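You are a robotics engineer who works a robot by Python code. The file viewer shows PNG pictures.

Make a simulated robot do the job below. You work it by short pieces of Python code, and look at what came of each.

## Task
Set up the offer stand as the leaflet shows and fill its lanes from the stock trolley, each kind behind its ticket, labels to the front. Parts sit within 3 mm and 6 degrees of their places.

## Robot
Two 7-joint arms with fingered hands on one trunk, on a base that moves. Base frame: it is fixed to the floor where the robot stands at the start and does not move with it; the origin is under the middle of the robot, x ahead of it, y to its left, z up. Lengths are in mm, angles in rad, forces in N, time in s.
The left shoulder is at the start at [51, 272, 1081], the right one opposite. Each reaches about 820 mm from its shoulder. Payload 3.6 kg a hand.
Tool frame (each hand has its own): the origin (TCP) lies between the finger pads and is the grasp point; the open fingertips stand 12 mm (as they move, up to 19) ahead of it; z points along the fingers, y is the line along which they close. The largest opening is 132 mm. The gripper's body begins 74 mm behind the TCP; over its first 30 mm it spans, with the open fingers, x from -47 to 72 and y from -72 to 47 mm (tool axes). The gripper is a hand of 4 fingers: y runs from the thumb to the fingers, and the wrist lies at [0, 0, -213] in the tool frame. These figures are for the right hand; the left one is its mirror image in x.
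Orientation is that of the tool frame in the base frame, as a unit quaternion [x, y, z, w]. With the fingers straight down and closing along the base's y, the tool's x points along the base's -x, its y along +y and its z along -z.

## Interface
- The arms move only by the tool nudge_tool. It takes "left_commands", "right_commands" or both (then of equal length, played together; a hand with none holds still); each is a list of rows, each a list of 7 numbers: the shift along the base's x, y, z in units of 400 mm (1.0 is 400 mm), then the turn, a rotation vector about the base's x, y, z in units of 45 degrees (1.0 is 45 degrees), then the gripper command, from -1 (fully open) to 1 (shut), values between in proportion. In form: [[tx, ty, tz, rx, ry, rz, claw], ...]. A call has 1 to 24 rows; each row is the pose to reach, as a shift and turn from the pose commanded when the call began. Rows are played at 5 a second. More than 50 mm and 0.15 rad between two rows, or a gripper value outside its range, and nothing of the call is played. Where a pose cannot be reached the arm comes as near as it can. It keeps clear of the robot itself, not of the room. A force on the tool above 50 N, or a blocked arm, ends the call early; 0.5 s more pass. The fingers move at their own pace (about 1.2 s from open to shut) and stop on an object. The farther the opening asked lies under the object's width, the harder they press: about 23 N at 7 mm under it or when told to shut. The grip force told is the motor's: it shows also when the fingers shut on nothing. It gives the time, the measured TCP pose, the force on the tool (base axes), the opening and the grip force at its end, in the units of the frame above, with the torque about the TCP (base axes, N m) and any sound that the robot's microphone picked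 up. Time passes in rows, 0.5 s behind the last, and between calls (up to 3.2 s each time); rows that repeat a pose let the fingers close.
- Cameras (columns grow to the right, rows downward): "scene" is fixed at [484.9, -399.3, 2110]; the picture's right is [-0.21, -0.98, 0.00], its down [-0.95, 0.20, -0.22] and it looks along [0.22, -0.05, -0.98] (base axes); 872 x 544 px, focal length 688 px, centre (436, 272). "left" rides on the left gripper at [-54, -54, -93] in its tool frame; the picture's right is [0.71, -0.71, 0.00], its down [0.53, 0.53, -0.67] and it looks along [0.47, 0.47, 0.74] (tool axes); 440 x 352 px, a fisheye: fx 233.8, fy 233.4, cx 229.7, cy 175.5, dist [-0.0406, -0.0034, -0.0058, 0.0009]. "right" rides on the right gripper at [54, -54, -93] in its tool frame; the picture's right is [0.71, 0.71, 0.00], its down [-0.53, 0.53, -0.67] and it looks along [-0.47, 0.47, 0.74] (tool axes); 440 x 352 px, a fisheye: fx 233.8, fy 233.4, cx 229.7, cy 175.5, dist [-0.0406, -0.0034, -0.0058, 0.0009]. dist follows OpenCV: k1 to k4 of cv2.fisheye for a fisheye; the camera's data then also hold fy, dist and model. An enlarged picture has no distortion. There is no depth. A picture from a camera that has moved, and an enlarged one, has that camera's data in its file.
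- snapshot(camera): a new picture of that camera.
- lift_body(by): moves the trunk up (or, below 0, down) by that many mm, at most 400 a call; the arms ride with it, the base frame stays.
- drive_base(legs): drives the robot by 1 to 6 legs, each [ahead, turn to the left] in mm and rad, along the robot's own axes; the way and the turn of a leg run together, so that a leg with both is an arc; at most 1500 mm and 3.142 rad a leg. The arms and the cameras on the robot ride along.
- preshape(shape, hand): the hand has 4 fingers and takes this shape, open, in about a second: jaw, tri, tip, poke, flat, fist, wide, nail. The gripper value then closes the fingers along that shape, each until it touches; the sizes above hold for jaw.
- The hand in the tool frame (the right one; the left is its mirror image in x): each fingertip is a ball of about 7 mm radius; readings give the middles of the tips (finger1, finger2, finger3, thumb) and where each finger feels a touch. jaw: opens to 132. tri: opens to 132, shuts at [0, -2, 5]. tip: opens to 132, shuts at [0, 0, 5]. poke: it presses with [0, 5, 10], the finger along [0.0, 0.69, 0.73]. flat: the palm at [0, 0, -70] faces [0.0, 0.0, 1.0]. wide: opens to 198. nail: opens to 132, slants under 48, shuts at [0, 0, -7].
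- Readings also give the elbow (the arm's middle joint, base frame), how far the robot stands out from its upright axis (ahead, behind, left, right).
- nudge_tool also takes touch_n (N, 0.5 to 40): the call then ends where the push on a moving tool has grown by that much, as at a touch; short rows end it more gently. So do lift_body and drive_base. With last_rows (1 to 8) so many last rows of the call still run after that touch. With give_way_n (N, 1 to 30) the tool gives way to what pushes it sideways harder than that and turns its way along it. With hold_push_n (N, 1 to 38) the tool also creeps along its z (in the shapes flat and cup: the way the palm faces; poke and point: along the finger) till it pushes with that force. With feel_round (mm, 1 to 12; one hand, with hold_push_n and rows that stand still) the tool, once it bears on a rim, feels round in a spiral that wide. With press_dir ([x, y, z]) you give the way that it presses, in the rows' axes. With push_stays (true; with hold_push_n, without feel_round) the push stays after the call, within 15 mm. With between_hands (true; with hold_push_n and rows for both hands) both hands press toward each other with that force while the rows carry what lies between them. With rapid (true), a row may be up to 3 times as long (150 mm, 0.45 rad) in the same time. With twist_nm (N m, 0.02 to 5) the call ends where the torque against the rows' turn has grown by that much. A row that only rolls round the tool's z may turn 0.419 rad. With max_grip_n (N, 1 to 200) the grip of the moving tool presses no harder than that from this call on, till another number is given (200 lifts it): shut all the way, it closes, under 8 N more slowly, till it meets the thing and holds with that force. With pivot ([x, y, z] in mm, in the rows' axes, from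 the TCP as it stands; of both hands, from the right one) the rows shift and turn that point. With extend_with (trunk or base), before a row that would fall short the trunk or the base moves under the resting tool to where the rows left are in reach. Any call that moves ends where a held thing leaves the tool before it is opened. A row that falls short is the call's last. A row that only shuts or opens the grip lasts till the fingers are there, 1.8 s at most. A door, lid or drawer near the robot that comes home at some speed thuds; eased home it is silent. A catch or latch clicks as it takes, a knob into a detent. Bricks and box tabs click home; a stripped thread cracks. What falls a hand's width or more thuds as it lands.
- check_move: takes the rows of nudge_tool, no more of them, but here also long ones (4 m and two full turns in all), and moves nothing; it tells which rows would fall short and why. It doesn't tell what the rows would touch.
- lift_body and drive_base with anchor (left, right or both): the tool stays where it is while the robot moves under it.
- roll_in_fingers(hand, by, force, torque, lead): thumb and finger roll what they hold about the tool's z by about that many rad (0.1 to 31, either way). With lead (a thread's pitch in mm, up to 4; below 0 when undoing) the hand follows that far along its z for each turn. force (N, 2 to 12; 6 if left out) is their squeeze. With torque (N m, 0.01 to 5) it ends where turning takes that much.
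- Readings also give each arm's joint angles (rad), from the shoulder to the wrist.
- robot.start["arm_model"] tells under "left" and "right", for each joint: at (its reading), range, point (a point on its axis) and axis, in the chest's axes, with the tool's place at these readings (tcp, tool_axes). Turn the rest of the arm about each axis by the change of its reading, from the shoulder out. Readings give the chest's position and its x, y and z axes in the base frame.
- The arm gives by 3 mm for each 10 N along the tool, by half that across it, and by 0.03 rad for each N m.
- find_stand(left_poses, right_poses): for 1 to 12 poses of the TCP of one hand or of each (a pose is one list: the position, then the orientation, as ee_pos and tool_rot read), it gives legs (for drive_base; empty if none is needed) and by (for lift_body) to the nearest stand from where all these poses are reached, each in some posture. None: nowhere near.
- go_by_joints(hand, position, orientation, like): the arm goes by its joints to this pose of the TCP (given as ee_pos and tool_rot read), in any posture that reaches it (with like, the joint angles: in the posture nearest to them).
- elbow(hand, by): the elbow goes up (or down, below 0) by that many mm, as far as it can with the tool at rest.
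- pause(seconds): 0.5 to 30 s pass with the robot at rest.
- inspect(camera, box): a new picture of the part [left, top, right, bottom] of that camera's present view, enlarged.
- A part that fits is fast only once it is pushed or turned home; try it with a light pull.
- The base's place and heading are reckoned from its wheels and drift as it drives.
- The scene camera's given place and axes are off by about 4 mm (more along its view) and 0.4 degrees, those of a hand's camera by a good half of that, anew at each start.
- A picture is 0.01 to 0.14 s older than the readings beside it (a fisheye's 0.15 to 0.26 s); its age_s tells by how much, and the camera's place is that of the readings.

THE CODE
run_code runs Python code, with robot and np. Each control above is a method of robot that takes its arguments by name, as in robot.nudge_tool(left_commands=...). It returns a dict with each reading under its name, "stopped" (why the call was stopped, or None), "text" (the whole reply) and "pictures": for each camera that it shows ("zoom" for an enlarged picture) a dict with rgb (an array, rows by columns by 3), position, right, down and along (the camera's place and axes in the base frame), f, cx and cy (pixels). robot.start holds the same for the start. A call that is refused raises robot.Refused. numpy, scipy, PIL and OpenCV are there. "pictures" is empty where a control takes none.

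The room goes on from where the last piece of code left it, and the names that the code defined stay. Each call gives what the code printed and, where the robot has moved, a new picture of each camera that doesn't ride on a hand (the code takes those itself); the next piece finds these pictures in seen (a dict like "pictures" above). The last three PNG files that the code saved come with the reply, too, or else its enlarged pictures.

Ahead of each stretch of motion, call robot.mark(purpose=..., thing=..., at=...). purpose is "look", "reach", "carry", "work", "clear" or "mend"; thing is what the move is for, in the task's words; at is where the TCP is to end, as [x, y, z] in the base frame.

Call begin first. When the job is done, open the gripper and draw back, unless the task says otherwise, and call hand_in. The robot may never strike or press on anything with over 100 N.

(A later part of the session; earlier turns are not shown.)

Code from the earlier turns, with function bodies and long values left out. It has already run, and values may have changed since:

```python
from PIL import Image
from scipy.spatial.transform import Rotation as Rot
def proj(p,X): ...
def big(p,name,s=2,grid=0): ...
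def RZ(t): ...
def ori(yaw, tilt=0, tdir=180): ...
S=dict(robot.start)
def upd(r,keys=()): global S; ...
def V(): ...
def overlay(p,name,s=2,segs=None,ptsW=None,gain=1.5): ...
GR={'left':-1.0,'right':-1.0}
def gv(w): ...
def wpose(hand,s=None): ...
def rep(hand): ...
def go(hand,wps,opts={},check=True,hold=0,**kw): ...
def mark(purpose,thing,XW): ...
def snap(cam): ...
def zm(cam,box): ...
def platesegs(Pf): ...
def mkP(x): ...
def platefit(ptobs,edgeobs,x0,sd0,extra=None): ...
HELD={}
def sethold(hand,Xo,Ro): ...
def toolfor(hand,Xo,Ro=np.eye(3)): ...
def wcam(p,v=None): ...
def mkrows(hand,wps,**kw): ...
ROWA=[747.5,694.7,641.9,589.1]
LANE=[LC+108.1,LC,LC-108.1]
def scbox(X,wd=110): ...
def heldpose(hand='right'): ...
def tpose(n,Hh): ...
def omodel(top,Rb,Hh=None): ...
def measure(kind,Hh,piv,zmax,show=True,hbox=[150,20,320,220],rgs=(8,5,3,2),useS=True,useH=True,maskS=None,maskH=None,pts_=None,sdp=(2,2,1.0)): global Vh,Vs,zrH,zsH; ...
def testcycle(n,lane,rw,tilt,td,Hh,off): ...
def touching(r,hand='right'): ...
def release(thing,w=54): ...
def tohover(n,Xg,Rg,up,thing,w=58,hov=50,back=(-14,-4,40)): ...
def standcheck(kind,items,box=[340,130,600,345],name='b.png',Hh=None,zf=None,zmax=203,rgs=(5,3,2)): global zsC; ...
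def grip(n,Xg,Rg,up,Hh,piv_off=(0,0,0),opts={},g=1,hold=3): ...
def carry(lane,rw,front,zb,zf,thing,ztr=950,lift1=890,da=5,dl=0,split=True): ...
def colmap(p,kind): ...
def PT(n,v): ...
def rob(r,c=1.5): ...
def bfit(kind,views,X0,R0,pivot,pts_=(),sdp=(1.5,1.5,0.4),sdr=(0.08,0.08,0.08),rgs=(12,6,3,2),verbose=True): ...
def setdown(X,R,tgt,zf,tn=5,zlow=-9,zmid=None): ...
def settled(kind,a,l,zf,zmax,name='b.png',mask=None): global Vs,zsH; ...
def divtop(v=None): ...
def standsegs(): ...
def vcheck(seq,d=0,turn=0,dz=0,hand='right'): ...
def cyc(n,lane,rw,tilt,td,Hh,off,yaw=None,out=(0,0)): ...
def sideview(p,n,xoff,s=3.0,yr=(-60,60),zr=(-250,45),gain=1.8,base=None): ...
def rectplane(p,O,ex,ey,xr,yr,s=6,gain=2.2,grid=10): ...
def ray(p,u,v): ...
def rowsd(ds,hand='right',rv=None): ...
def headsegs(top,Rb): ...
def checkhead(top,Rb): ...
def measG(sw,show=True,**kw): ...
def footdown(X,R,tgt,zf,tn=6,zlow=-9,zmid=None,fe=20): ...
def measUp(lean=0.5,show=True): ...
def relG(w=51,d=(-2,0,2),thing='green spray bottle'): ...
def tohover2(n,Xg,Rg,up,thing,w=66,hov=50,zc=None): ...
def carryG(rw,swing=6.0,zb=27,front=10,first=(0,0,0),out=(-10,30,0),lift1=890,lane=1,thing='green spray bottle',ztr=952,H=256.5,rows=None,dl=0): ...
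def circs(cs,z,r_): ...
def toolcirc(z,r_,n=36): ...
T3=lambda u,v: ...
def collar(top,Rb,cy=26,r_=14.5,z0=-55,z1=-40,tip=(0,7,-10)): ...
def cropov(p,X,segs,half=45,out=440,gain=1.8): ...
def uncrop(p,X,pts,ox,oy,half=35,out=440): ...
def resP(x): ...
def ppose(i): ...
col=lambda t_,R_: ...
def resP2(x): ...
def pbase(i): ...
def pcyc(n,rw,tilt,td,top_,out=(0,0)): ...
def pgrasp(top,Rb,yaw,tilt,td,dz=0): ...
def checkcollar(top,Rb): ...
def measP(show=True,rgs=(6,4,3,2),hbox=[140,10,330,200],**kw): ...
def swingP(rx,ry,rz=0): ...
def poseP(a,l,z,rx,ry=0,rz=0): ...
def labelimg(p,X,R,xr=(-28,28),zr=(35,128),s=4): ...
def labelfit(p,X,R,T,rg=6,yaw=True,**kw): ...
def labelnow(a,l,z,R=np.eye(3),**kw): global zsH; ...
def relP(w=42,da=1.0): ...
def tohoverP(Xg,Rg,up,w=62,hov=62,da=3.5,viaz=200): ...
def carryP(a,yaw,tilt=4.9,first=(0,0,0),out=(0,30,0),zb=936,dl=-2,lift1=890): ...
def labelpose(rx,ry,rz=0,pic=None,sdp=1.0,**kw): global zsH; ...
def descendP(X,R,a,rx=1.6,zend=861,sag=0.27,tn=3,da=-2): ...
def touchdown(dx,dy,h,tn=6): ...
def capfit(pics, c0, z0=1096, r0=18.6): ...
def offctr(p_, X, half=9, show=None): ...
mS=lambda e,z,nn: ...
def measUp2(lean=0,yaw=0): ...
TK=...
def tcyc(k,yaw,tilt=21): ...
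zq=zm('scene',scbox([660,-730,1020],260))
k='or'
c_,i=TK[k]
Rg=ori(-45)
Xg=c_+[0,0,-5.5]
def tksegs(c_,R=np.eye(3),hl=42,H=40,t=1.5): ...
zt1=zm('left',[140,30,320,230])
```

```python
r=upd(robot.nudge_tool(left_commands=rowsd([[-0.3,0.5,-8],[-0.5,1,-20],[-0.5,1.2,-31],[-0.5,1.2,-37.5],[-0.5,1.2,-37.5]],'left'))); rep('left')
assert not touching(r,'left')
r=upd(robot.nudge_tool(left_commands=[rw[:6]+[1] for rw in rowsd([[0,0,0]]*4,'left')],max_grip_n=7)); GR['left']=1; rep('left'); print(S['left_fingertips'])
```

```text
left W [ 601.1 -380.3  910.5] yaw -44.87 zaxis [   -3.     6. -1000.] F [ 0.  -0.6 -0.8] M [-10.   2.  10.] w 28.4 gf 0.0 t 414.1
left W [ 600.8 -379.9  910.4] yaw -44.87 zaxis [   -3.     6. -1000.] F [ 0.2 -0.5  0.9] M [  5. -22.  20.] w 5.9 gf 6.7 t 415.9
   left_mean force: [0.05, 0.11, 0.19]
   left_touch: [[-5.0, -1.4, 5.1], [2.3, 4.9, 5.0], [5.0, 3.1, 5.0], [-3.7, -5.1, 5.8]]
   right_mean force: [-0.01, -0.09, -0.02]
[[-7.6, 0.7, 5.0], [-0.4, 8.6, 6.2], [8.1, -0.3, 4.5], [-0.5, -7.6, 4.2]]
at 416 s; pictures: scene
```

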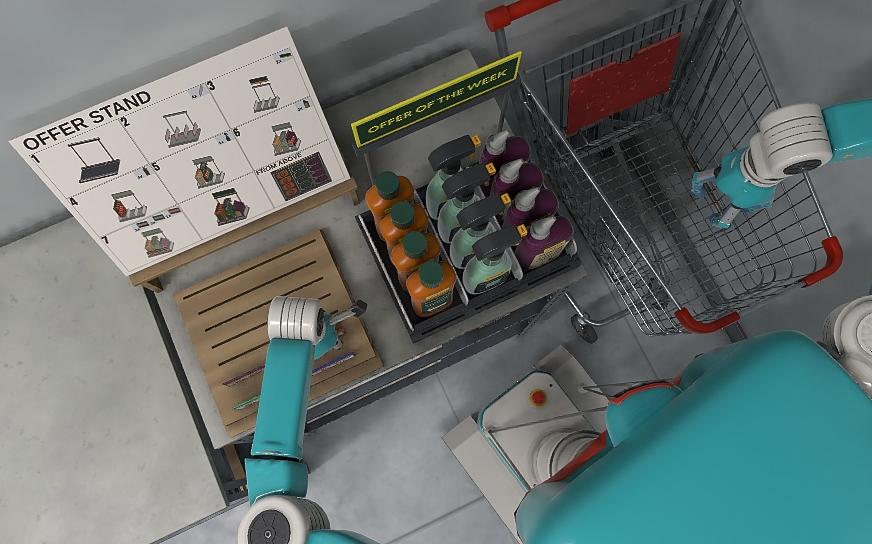

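```python
zt2=zm('left',[150,20,310,200])
def carryT(i,thing,zt=44,zb=880,tilt=20,a0=539):
    p,R=wpose('left'); Rs=ori(-45,tilt,180); T=np.array([a0,LANE[i],zb])-Rs[:,2]*zt
    mark('carry',thing,[540,LANE[i],901])
    w=[(p+[0,0,14],R),(p+[0,0,58],R),(np.array([min(p[0]-20,520),max(p[1]-70,-440),985]),ori(-45,8,180)),(np.array([505,-500,975]),ori(-45,14,180)),(T+[-14,25,30],Rs),(T,Rs)]
    print(len(mkrows('left',w,step=36,blend=18)))
    return go('left',w,step=36,blend=18)
r=carryT(0,'orange ticket')
```

```text
11
left W [ 524.  -590.8  922.4] yaw -43.41 zaxis [ 345.   -4. -939.] F [0.4 0.5 0.9] M [-34. -12. -20.] w 6.0 gf 7.2 t 418.5
   left_touch: [[-5.4, -2.3, 4.3], [1.6, 4.6, 6.0], [4.8, 2.3, 5.1], [-1.6, -5.2, 3.9]]
at 419 s; pictures: scene, 887_zoom.png
```

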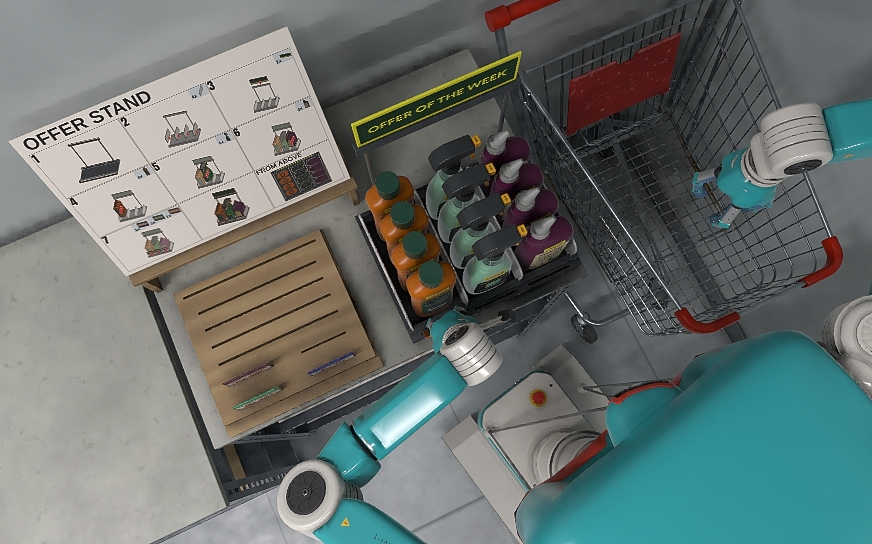

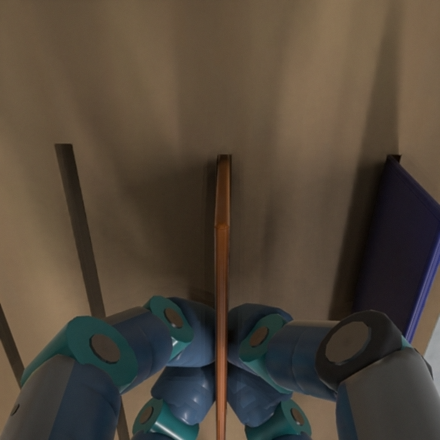

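```python
def slotsegs(i):
    v=V(); q=[('ts',i,1,1),('ts',i,1,-1),('ts',i,-1,-1),('ts',i,-1,1)]; return [(PT(q[j],v),PT(q[(j+1)%4],v)) for j in range(4)]
def hbox(cam,X,half):
    uv=proj(wcam(snap(cam)),X)[0]; return [uv[0]-half,uv[1]-half*0.8,uv[0]+half,uv[1]+half*0.8]
print([np.round(s[0],1) for s in slotsegs(0)])
zl_=zm('left',[185,35,275,140]); overlay(zl_,'a.png',2,slotsegs(0),gain=2.2)
zs_=zm('scene',scbox([538,LANE[0],880],75)); overlay(zs_,'b.png',1,slotsegs(0),gain=2)
zr_=zm('right',hbox('right',[538,LANE[0],885],30)); overlay(zr_,'c.png',2,slotsegs(0),gain=2)
```

```text
[array([ 543.1, -546.8,  866.6]), array([ 539.4, -546.8,  866.6]), array([ 539.4, -632.3,  866.6]), array([ 543.1, -632.3,  866.6])]
at 419 s; pictures: a.png, b.png, c.png
```

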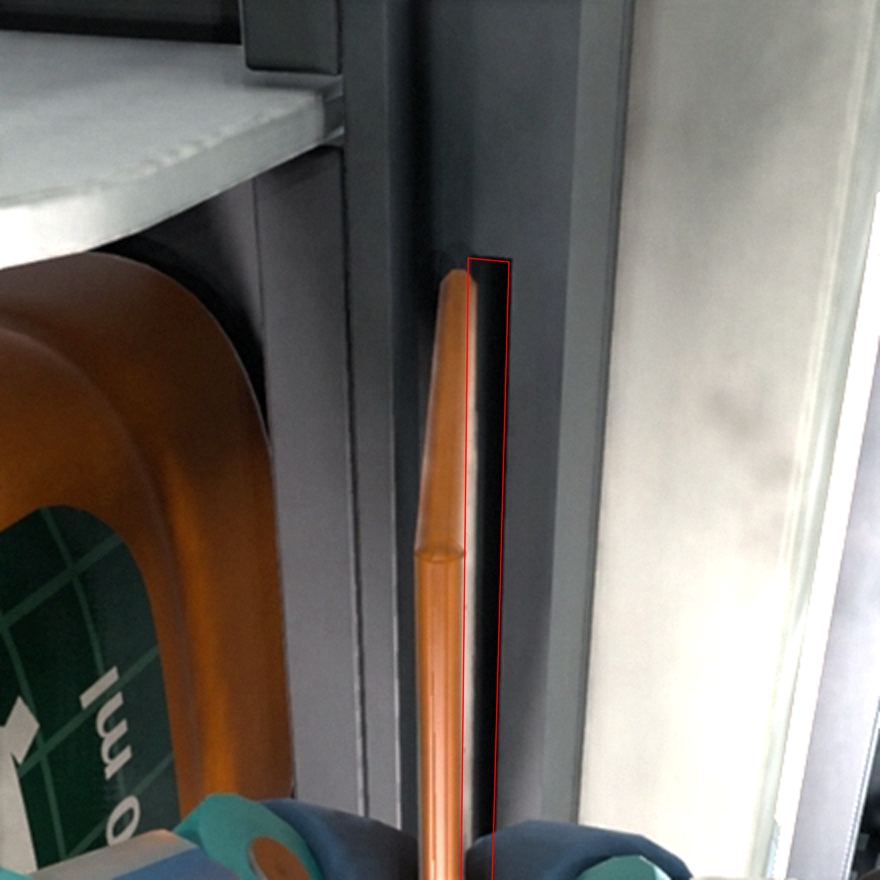

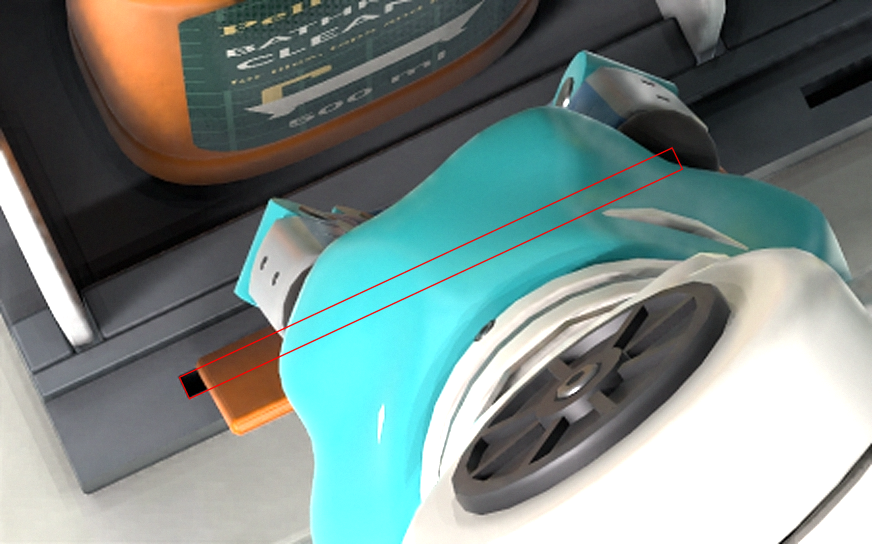

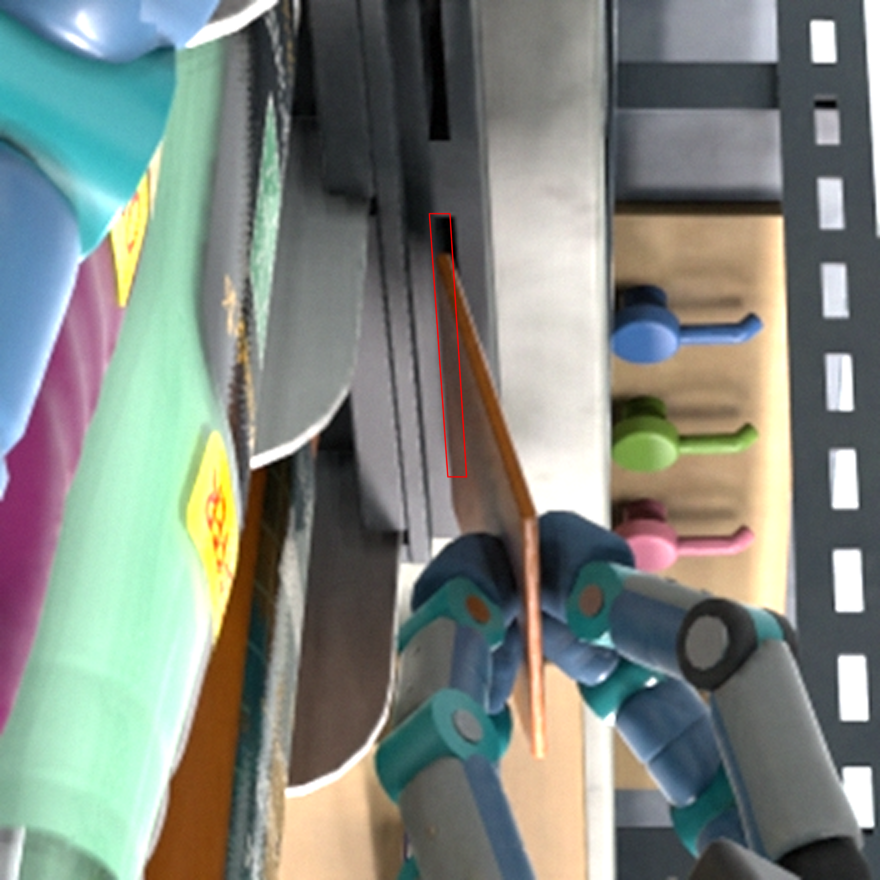

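```python
H2=lambda u,v:np.array([(u+.5)/2-.5,(v+.5)/2-.5])
obs=[(zl_,(-1,0,0),H2(458,271)),(zl_,(-1,0,1),H2(440,553)),(zs_,(1,0,0),np.array([199,362.])),(zs_,(1,0,1),np.array([234,431.])),
     (zr_,(-1,0,0),H2(444-3,255-3)),(zr_,(-1,0,1),H2(529-3,519-3)),(zr_,(1,0,1),H2(540-3,757-3))]
eo=[(zl_,(-1,0,1),(0,0,1),[H2(443,860)])]
xT,PTk=platefit(obs,eo,[540,-590,876,np.radians(-20),0,np.radians(90),50,42,3],[5,5,5,.1,.1,.1,6,2,0.01])
Image.fromarray(np.hstack([cropov(q,PTk((u_,0,0.4)),platesegs(PTk)+slotsegs(0),40,440,2) for q,u_ in ((zl_,-1),(zs_,1),(zr_,0))])).save('a.png')
```

```text
plate [ 541.6 -591.9  875.4] rpy deg [-18.95, 1.18, 88.84] H,hl,T [55.  41.8  3. ] rms 1.70 sd [0.1 0.1 0.3] [0.17, 0.11, 0.11] [0.3 0.1 0. ]
 bottom ends [ 540.8 -633.7  876.2] [ 542.5 -550.1  874.5] top mid [ 523.8 -590.5  927.4] 
 res [ 0.3 -0.4 -0.1  0.2  0.2 -0.2  0.8 -0.1  0.  -1.4 -0.9  2.7  1.   0.   4.1  0.5 -0.7 -1.6  0.2  2.4 -1.6 -4.6  0.2 -2.7]
at 419 s; pictures: a.png
```

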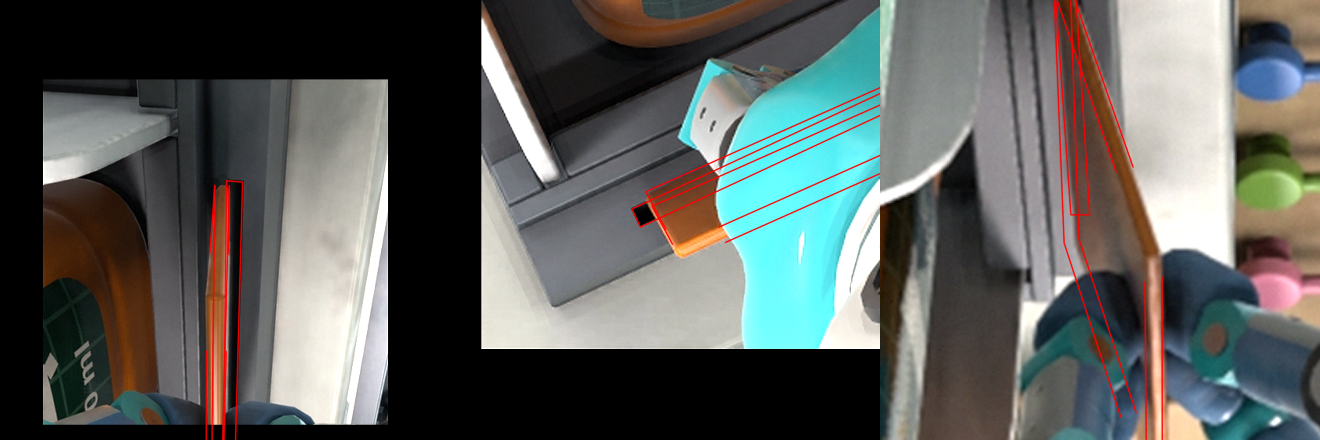

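```python
def holdT(x): sethold('left',x[:3],Rot.from_euler('xyz',x[3:6]).as_matrix())
def poseT(a,l,z,tilt): return toolfor('left',[a,l,z],Rot.from_euler('xyz',[-tilt,0,90],degrees=True).as_matrix())
holdT(xT)
SL=[np.mean([s[0] for s in slotsegs(i)],0) for i in range(3)]; print(SL)
r=go('left',[poseT(SL[0][0]-0.3,SL[0][1],SL[0][2]+2.5,13)],step=4,rstep=0.03)
```

```text
[array([ 541.3, -589.6,  866.6]), array([ 541.3, -697.5,  866.6]), array([ 541.3, -805.4,  866.6])]
left W [ 528.5 -588.7  918.8] yaw -43.49 zaxis [ 246.   17. -969.] F [ 0.2 -0.7 -0.1] M [ -2. -10.  10.] w 6.0 gf 7.2 t 419.8
   left_touch: [[-4.8, -2.1, 3.8], [1.8, 5.0, 5.4], [4.8, 1.6, 4.8], [-2.0, -5.2, 4.4]]
at 420 s; pictures: scene
```

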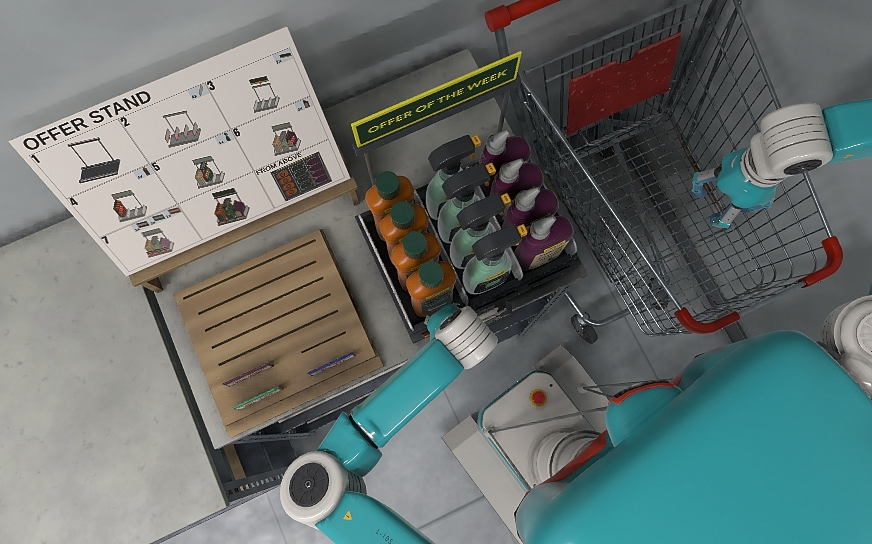

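```python
def lookT(i,pf=None):
    global zl_,zs_,zr_
    s=SL[i]; zl_=zm('left',hbox('left',s+[0,-38,8],28)); zs_=zm('scene',scbox(s+[0,38,10],40)); zr_=zm('right',hbox('right',s+[-3,0,22],26))
    sg=slotsegs(i)+(platesegs(pf) if pf else [])
    for q,nm,sc_ in ((zl_,'a.png',2),(zs_,'b.png',1),(zr_,'c.png',2)): overlay(q,nm,sc_,sg,gain=2.2)
lookT(0)
```

```text
at 420 s; pictures: a.png, b.png, c.png
```

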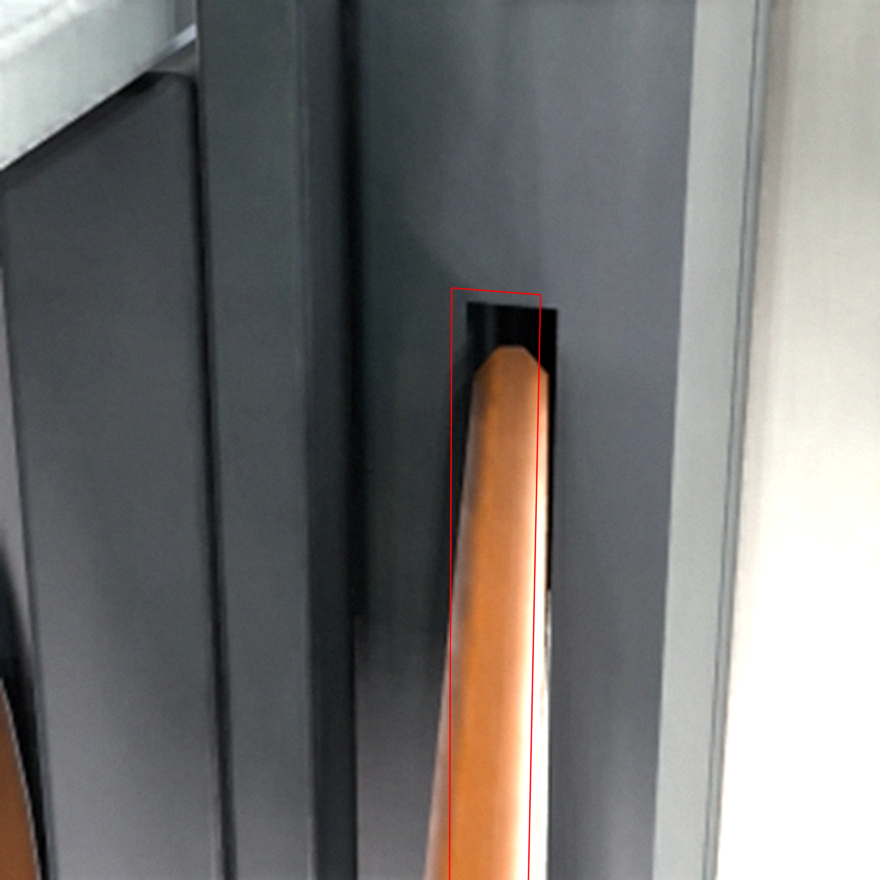

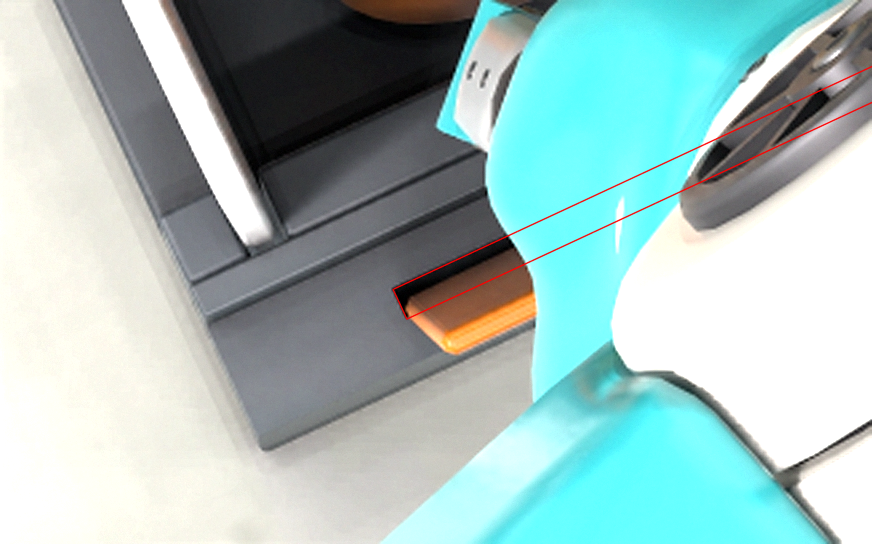

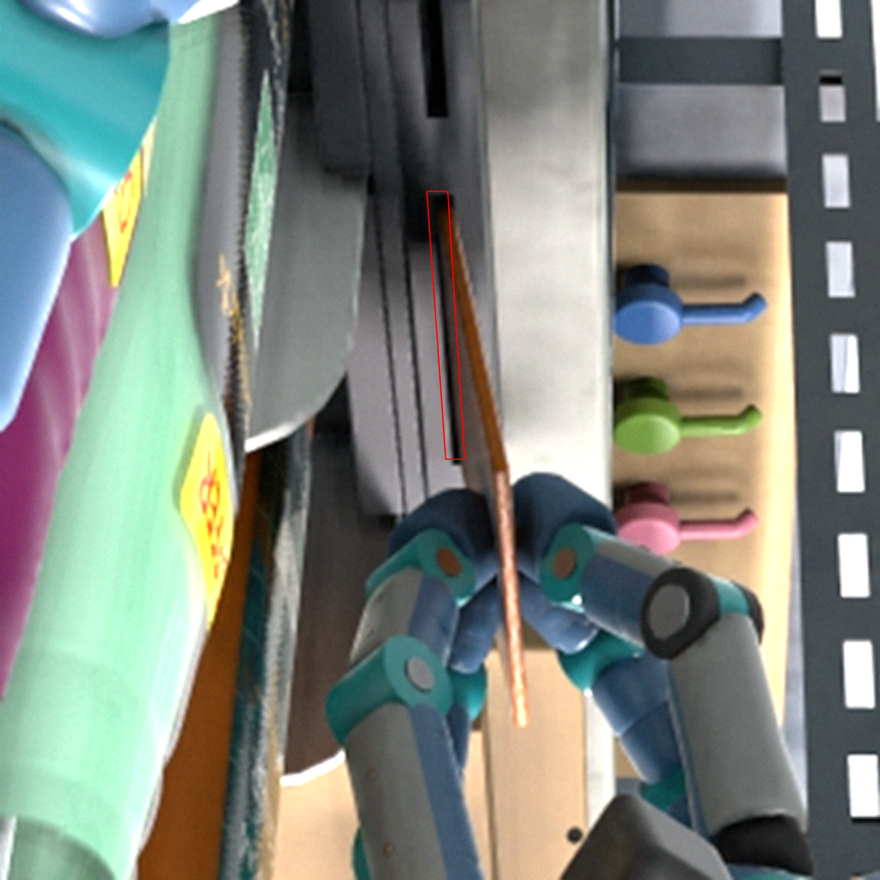

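```python
def offs(p,X,uv): return proj(wcam(p),X)[0]-np.array(uv)
def fitT(i,L,Sx,Rr,tilt=13,x0=None,H=55,hl=41.9):
    s=SL[i]; obs=[]
    oL=offs(zl_,s+[0,-42.8,0],H2(*L['slot']))
    obs.append((zl_,(-1,0,0.012),H2(*L['rb'])+oL))
    if 'rt' in L: obs.append((zl_,(-1,0,1),H2(*L['rt'])+oL))
    if 'lbb' in Sx: obs.append((zs_,(0.98,-1,0.015),np.array(Sx['lbb'],float)))
    if 'lt' in Sx: obs.append((zs_,(1,0,1),np.array(Sx['lt'],float)))
    oR=offs(zr_,s+[0,-42.8,0],H2(*Rr['slot']))
    for k_,q in (('rb',(-1,0,0)),('rt',(-1,0,1)),('lt',(1,0,1))):
        if k_ in Rr: obs.append((zr_,q,H2(*Rr[k_])+oR))
    X,R=heldpose('left'); e=Rot.from_matrix(R).as_euler('xyz')
    x,P=platefit(obs,[],np.r_[X,e,H,hl,3],[2,2,1.5,.03,.015,.02,0.4,0.15,0.01])
    print('ends rel slot: right',P((-1,0,0))-s-[0,-42.8,0],'left',P((1,0,0))-s-[0,42.8,0]); return x,P
xT,PTk=fitT(0,dict(slot=(512,305),rb=(512,346)),dict(lbb=(412,297),lt=(453,349)),dict(slot=(441,195),rb=(446,207),rt=(503,470),lt=(521,726)))
lookT(0,PTk)
```

```text
plate [ 540.2 -589.5  868.8] rpy deg [-13.08, -0.25, 90.74] H,hl,T [54.9 42.   3. ] rms 0.65 sd [0.1 0.1 0.3] [0.11, 0.1, 0.07] [0.3 0.1 0. ]
 bottom ends [ 540.7 -631.5  868.6] [ 539.7 -547.5  869. ] top mid [ 527.8 -589.9  922.3] 
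 res [-0.5 -0.4 -0.9 -0.  -0.7  0.7 -0.2  0.7 -0.   0.5  0.2  0.5 -0.6 -0.2  0.5 -1.7  0.  -1.  -0.5 -0.3  0.8]
ends rel slot: right [-0.5  0.8  2. ] left [-1.6 -0.8  2.4]
at 420 s; pictures: a.png, b.png, c.png
```

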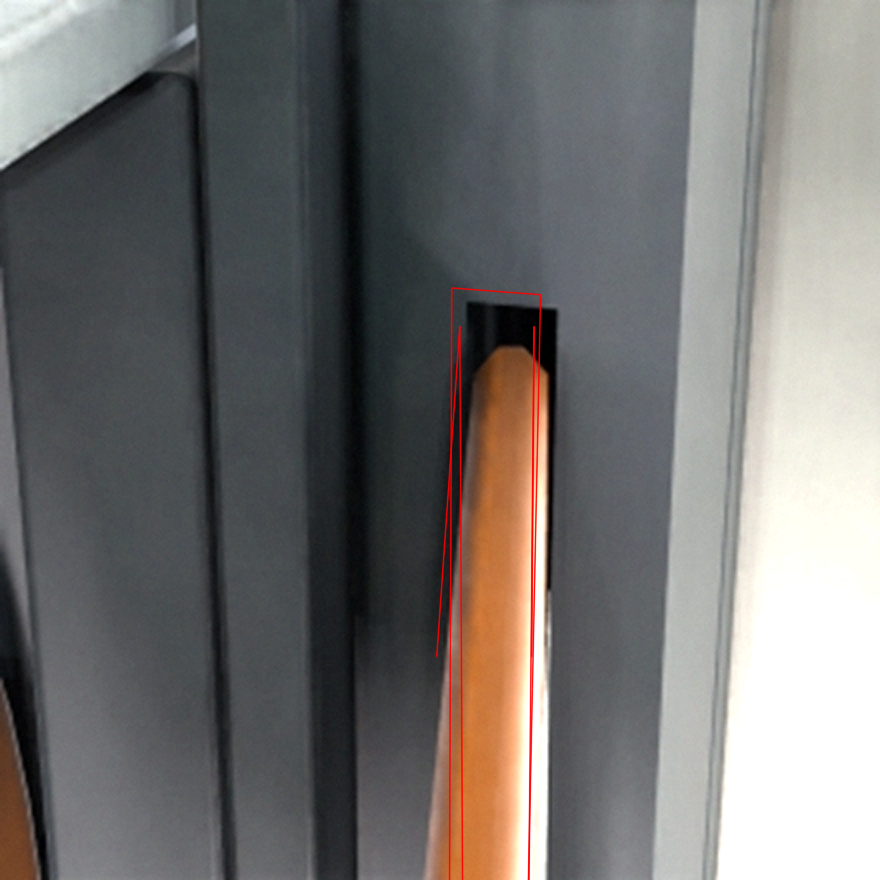

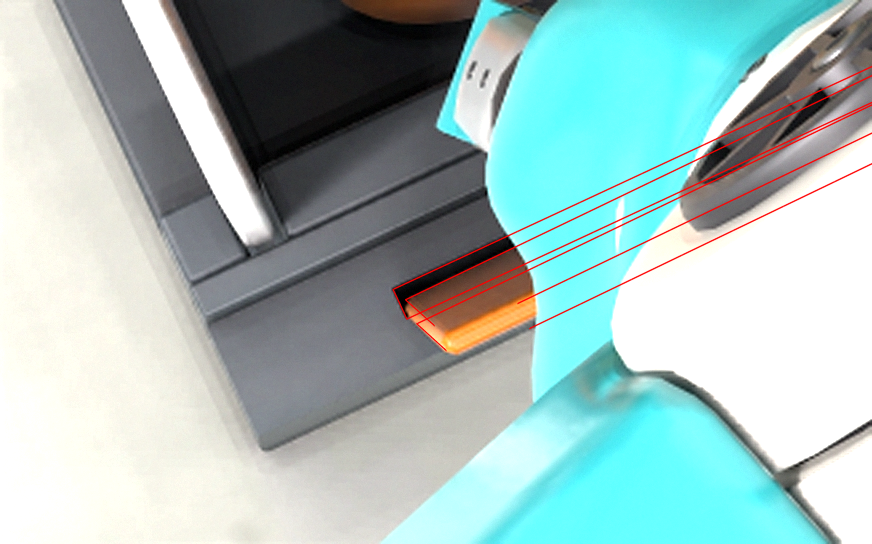

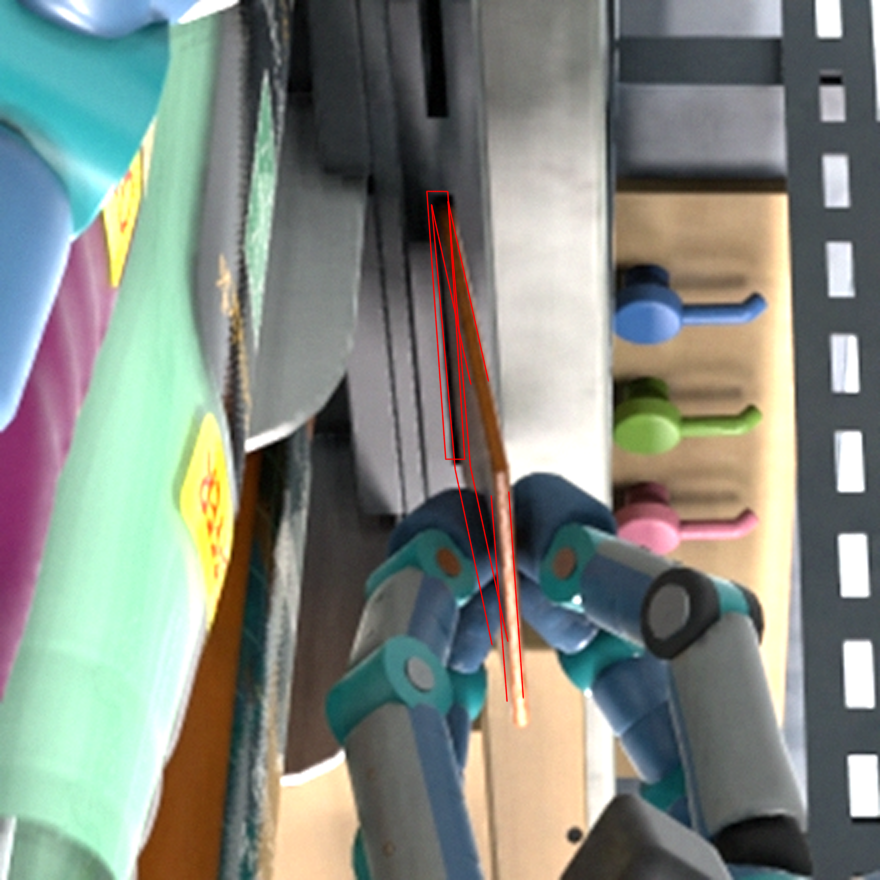

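```python
def feedT(i,x,tilt=13,depth=3,tn=3,da=0.0):
    holdT(x); s=SL[i]; t=np.tan(np.radians(tilt)); z0=x[2]-s[2]; rows=[]
    for z in [max(z0-0.3,1.2),1.2,0,-1.2,-2.2,-depth,-depth]:
        rows+=[mkrows('left',[poseT(s[0]+da-0.15-z*t,s[1],s[2]+z,tilt)],ease=False)[-1]]
    r=upd(robot.nudge_tool(left_commands=rows,touch_n=tn)); rep('left'); print(heldpose('left')[0]-s); return r
r=feedT(0,xT)
```

```text
left W [ 531.2 -589.7  913.7] yaw -44.09 zaxis [ 244.   12. -970.] F [-0.2 -1.7  0.8] M [-22.  -5. -10.] w 4.7 gf 6.4 t 421.7
   left_touch: [[-5.4, -1.7, 5.2], [1.9, 5.3, 4.3], [5.0, 2.1, 4.7], [-2.4, -4.4, 5.2]]
[ 1.5 -1.2 -2.9]
at 422 s; pictures: scene
```

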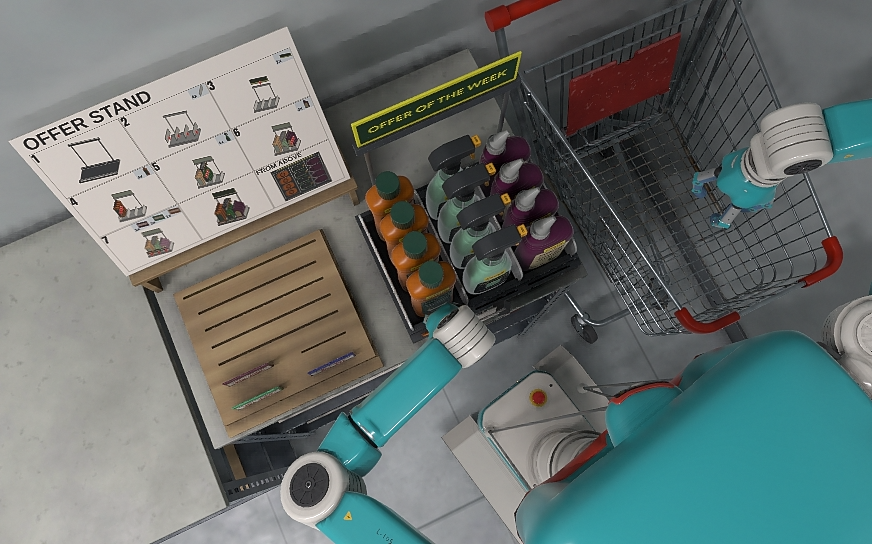

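```python
lookT(0)
```

```text
at 422 s; pictures: a.png, b.png, c.png
```

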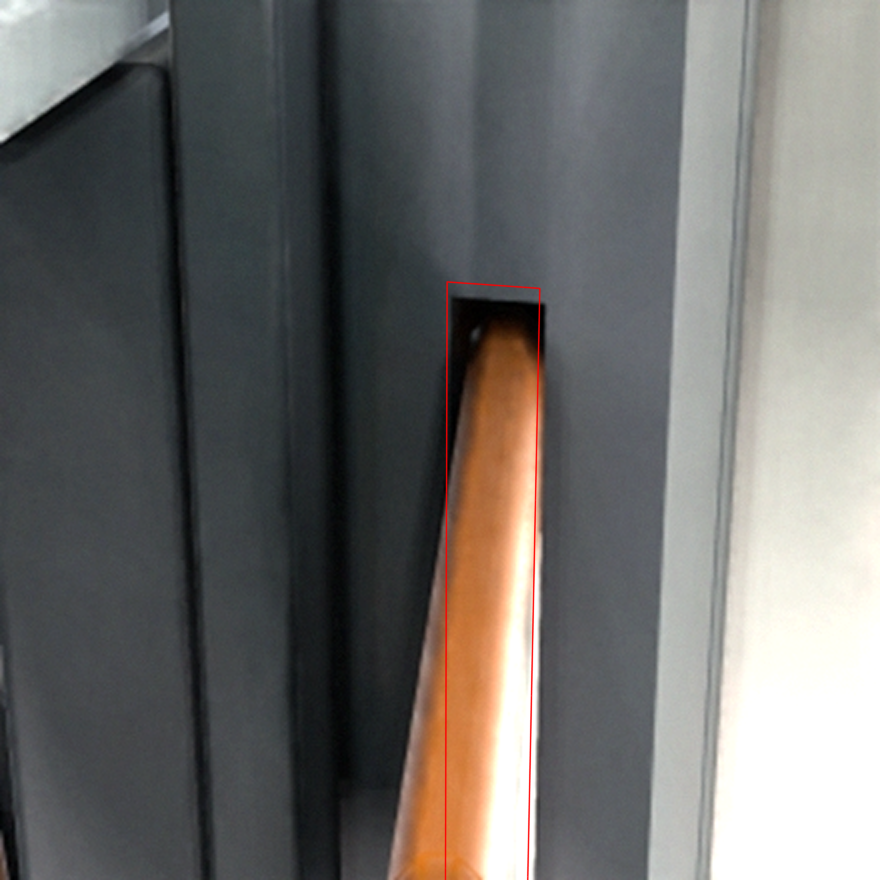

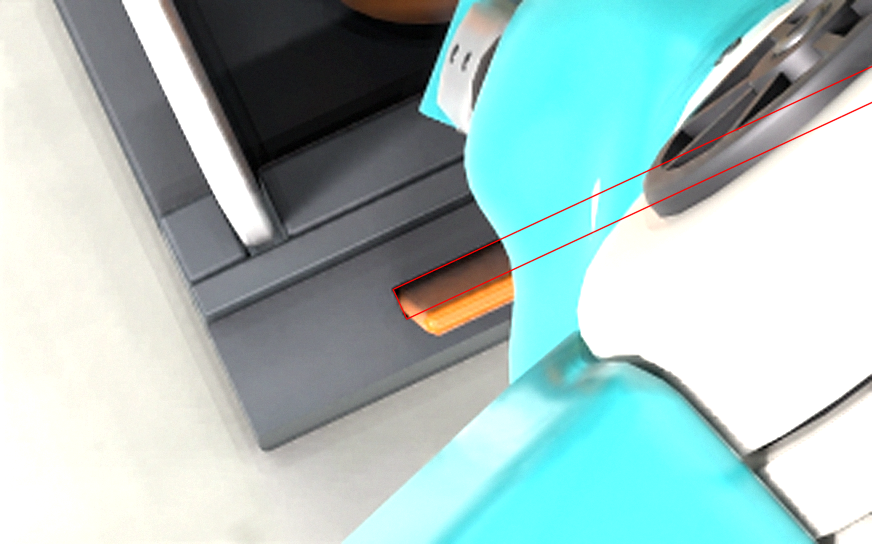

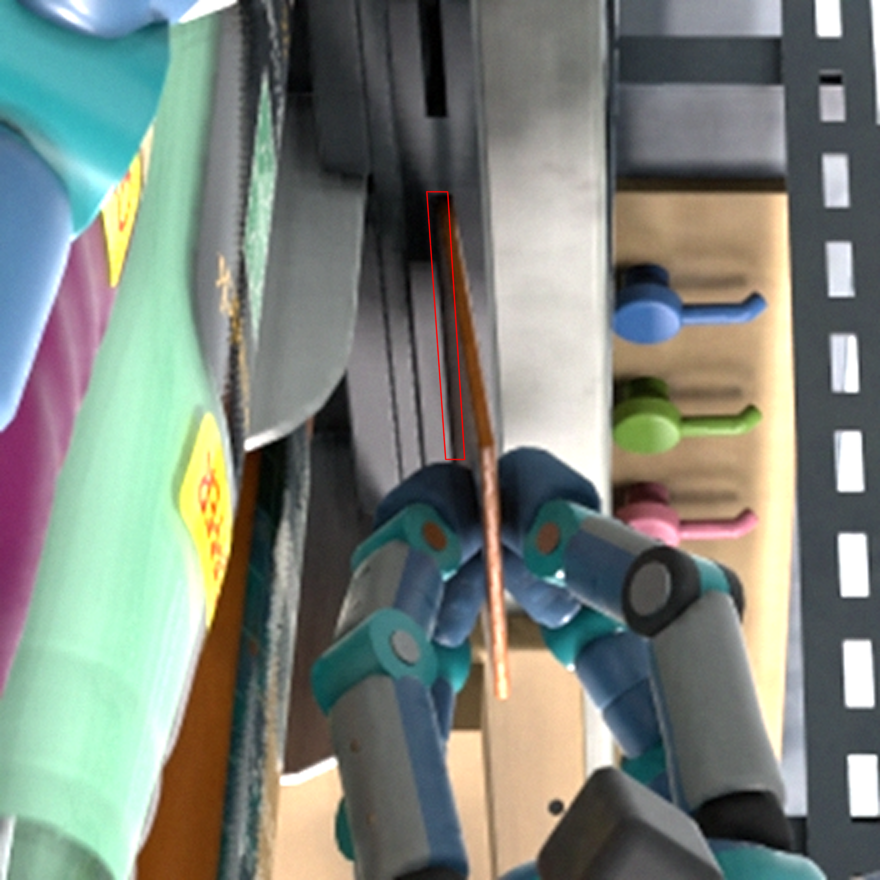

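```python
import inspect as _ins
rep('left'); rep('right')
print(TK, SL, GR)
```

```text
left W [ 531.2 -589.7  913.7] yaw -44.09 zaxis [ 244.   12. -970.] F [-0.2 -1.7  0.8] M [-22.  -5. -10.] w 4.7 gf 6.4 t 421.7
   left_touch: [[-5.4, -1.7, 5.2], [1.9, 5.3, 4.3], [5.0, 2.1, 4.7], [-2.4, -4.4, 5.2]]
right W [  502.4 -1031.9  1128.8] yaw 45.09 zaxis [   -1.     4. -1000.] F [-0.6  1.   0.5] M [ -3. -51. -30.] w 46.3 gf 0.2 t 421.7
   left_touch: [[-5.4, -1.7, 5.2], [1.9, 5.3, 4.3], [5.0, 2.1, 4.7], [-2.4, -4.4, 5.2]]
{'or': (array([ 602.3, -381.4,  915.7]), 0), 'gr': (array([ 557.3, -242.1,  915.7]), 1), 'pu': (array([ 602.2, -242.2,  915.7]), 2)} [array([ 541.3, -589.6,  866.6]), array([ 541.3, -697.5,  866.6]), array([ 541.3, -805.4,  866.6])] {'left': 1.0, 'right': 0.28787878787878785}
at 422 s; pictures: none, as the robot has not moved
```

```python
X,R=heldpose('left'); print(X-SL[0], Rot.from_matrix(R).as_euler('xyz',degrees=True), HELD['left'][0])
lookT(0, mkP(np.r_[X,Rot.from_matrix(R).as_euler('xyz'),55,41.9,3]))
```

```text
[ 1.5 -1.2 -2.9] [-13.   -0.1  90.1] [-0.4 -1.9 51.3]
at 422 s; pictures: a.png, b.png, c.png
```

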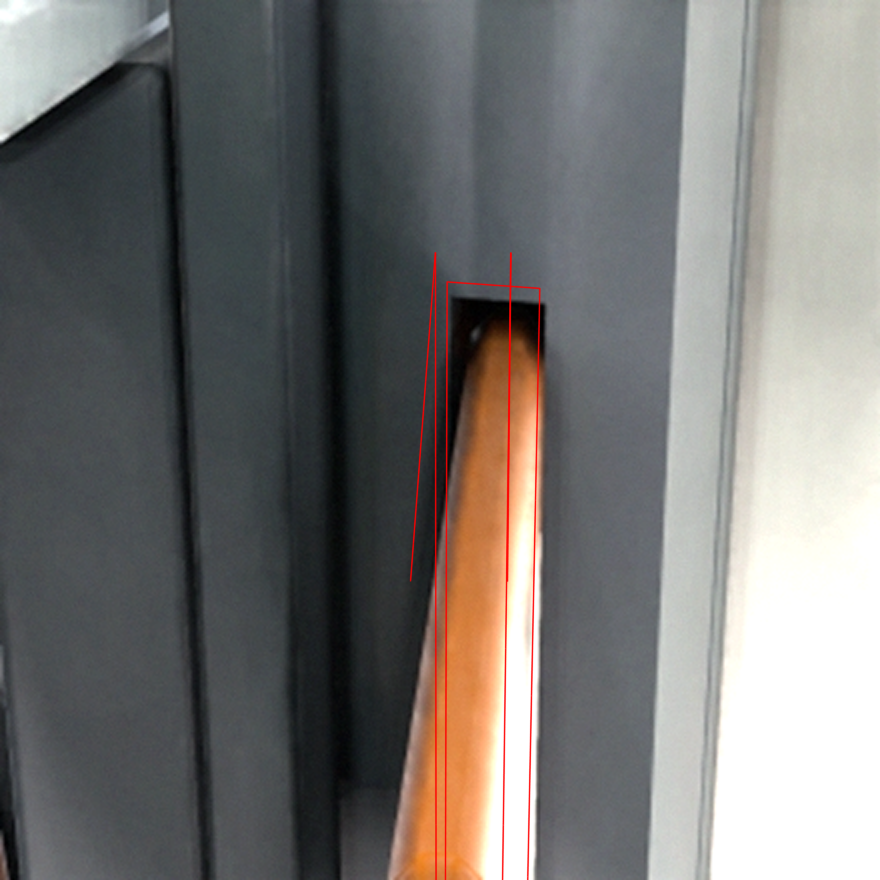

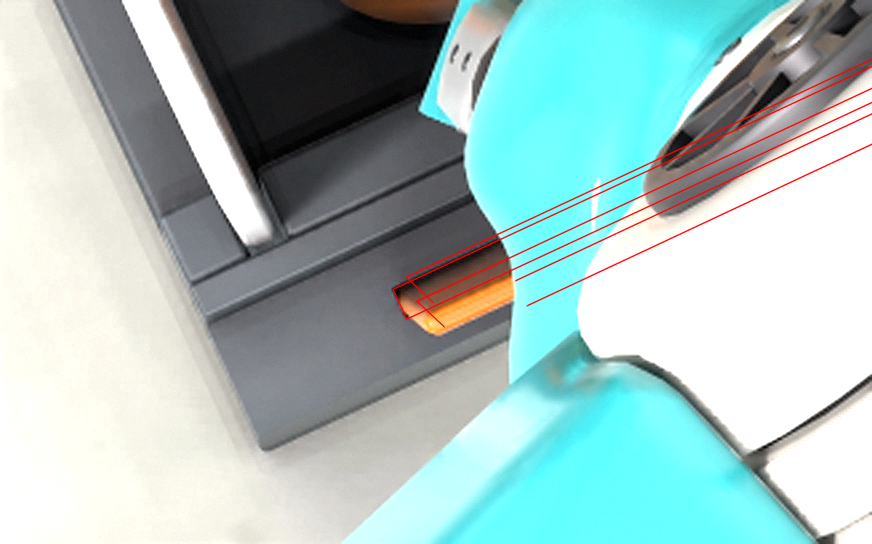

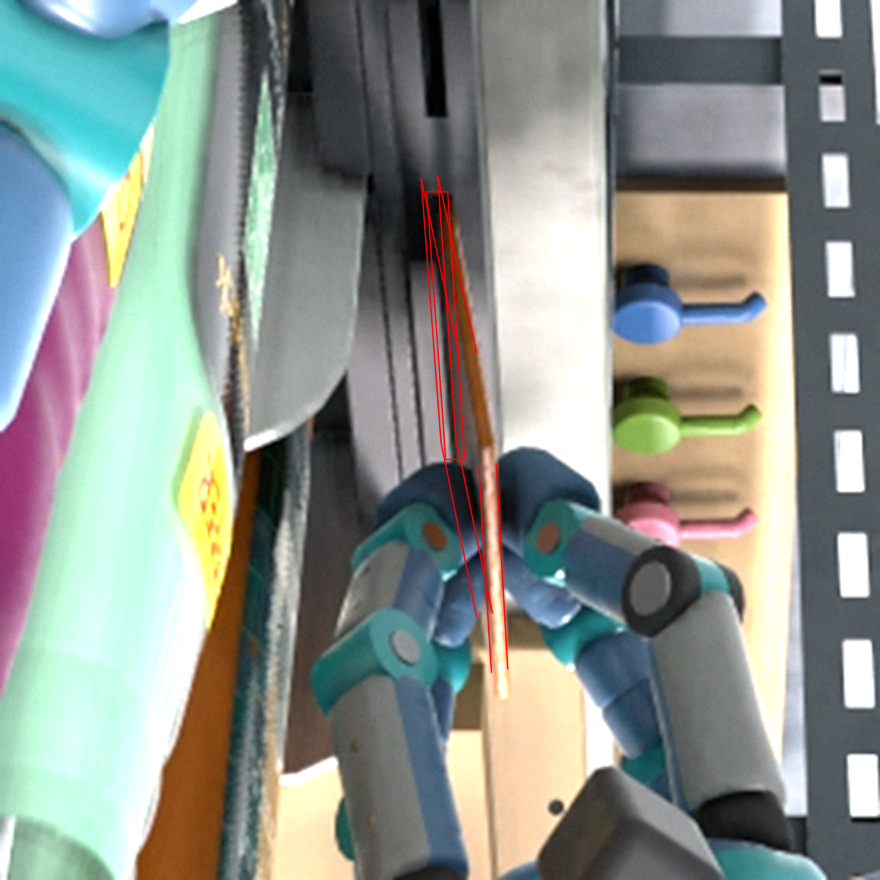

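```python
mark('work','orange ticket into its slot',[540,LANE[0],901])
p,R=wpose('left')
ds=[[2,0,0.2],[4,0,0.2],[6,0,0],[7.5,0,-0.6],[8.5,0,-1.5],[8.7,0,-2.5]]
rv=[[0,-d,0] for d in (0.8,1.6,2.5,3.3,4,4)]
print((Rot.from_rotvec(np.radians(rv[-1])).as_matrix()@R)[:,2])
r=upd(robot.nudge_tool(left_commands=rowsd(ds,'left',rv),touch_n=5)); rep('left'); print(r['stopped'])
```

```text
[ 0.3  0.  -1. ]
left W [ 537.7 -589.2  909.5] yaw -43.24 zaxis [ 303.   18. -953.] F [-3.6 -1.3  2.2] M [ -9. 167. 100.] w 4.6 gf 6.5 t 423.2
   left_touch: [[-5.4, -2.5, 3.4], [2.7, 5.9, 5.1], [7.6, 2.9, 10.7], [-1.2, -5.2, 6.5]]
None
at 423 s; pictures: scene
```

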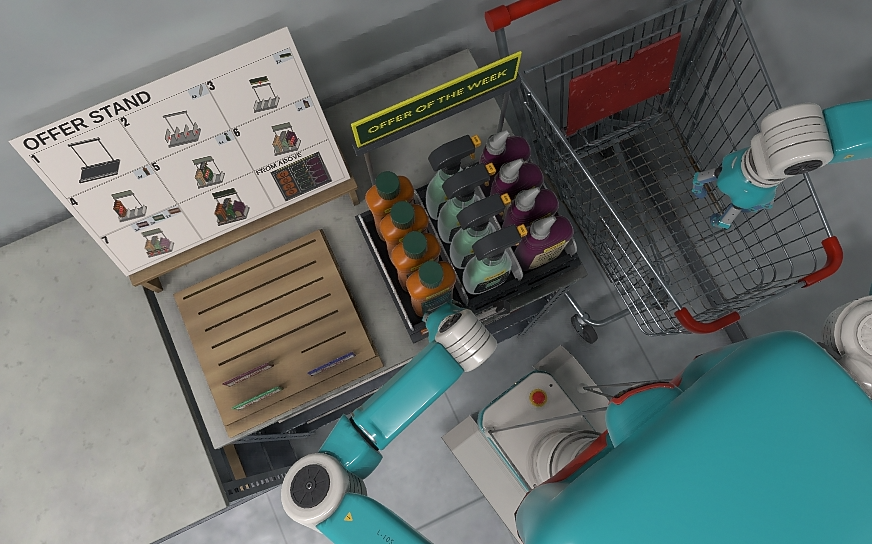

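```python
s=SL[0]
lookT(0, mkP(np.r_[s+[0,0,-5],0,0,np.pi/2,55,41.9,3]))
```

```text
at 423 s; pictures: a.png, b.png, c.png
```

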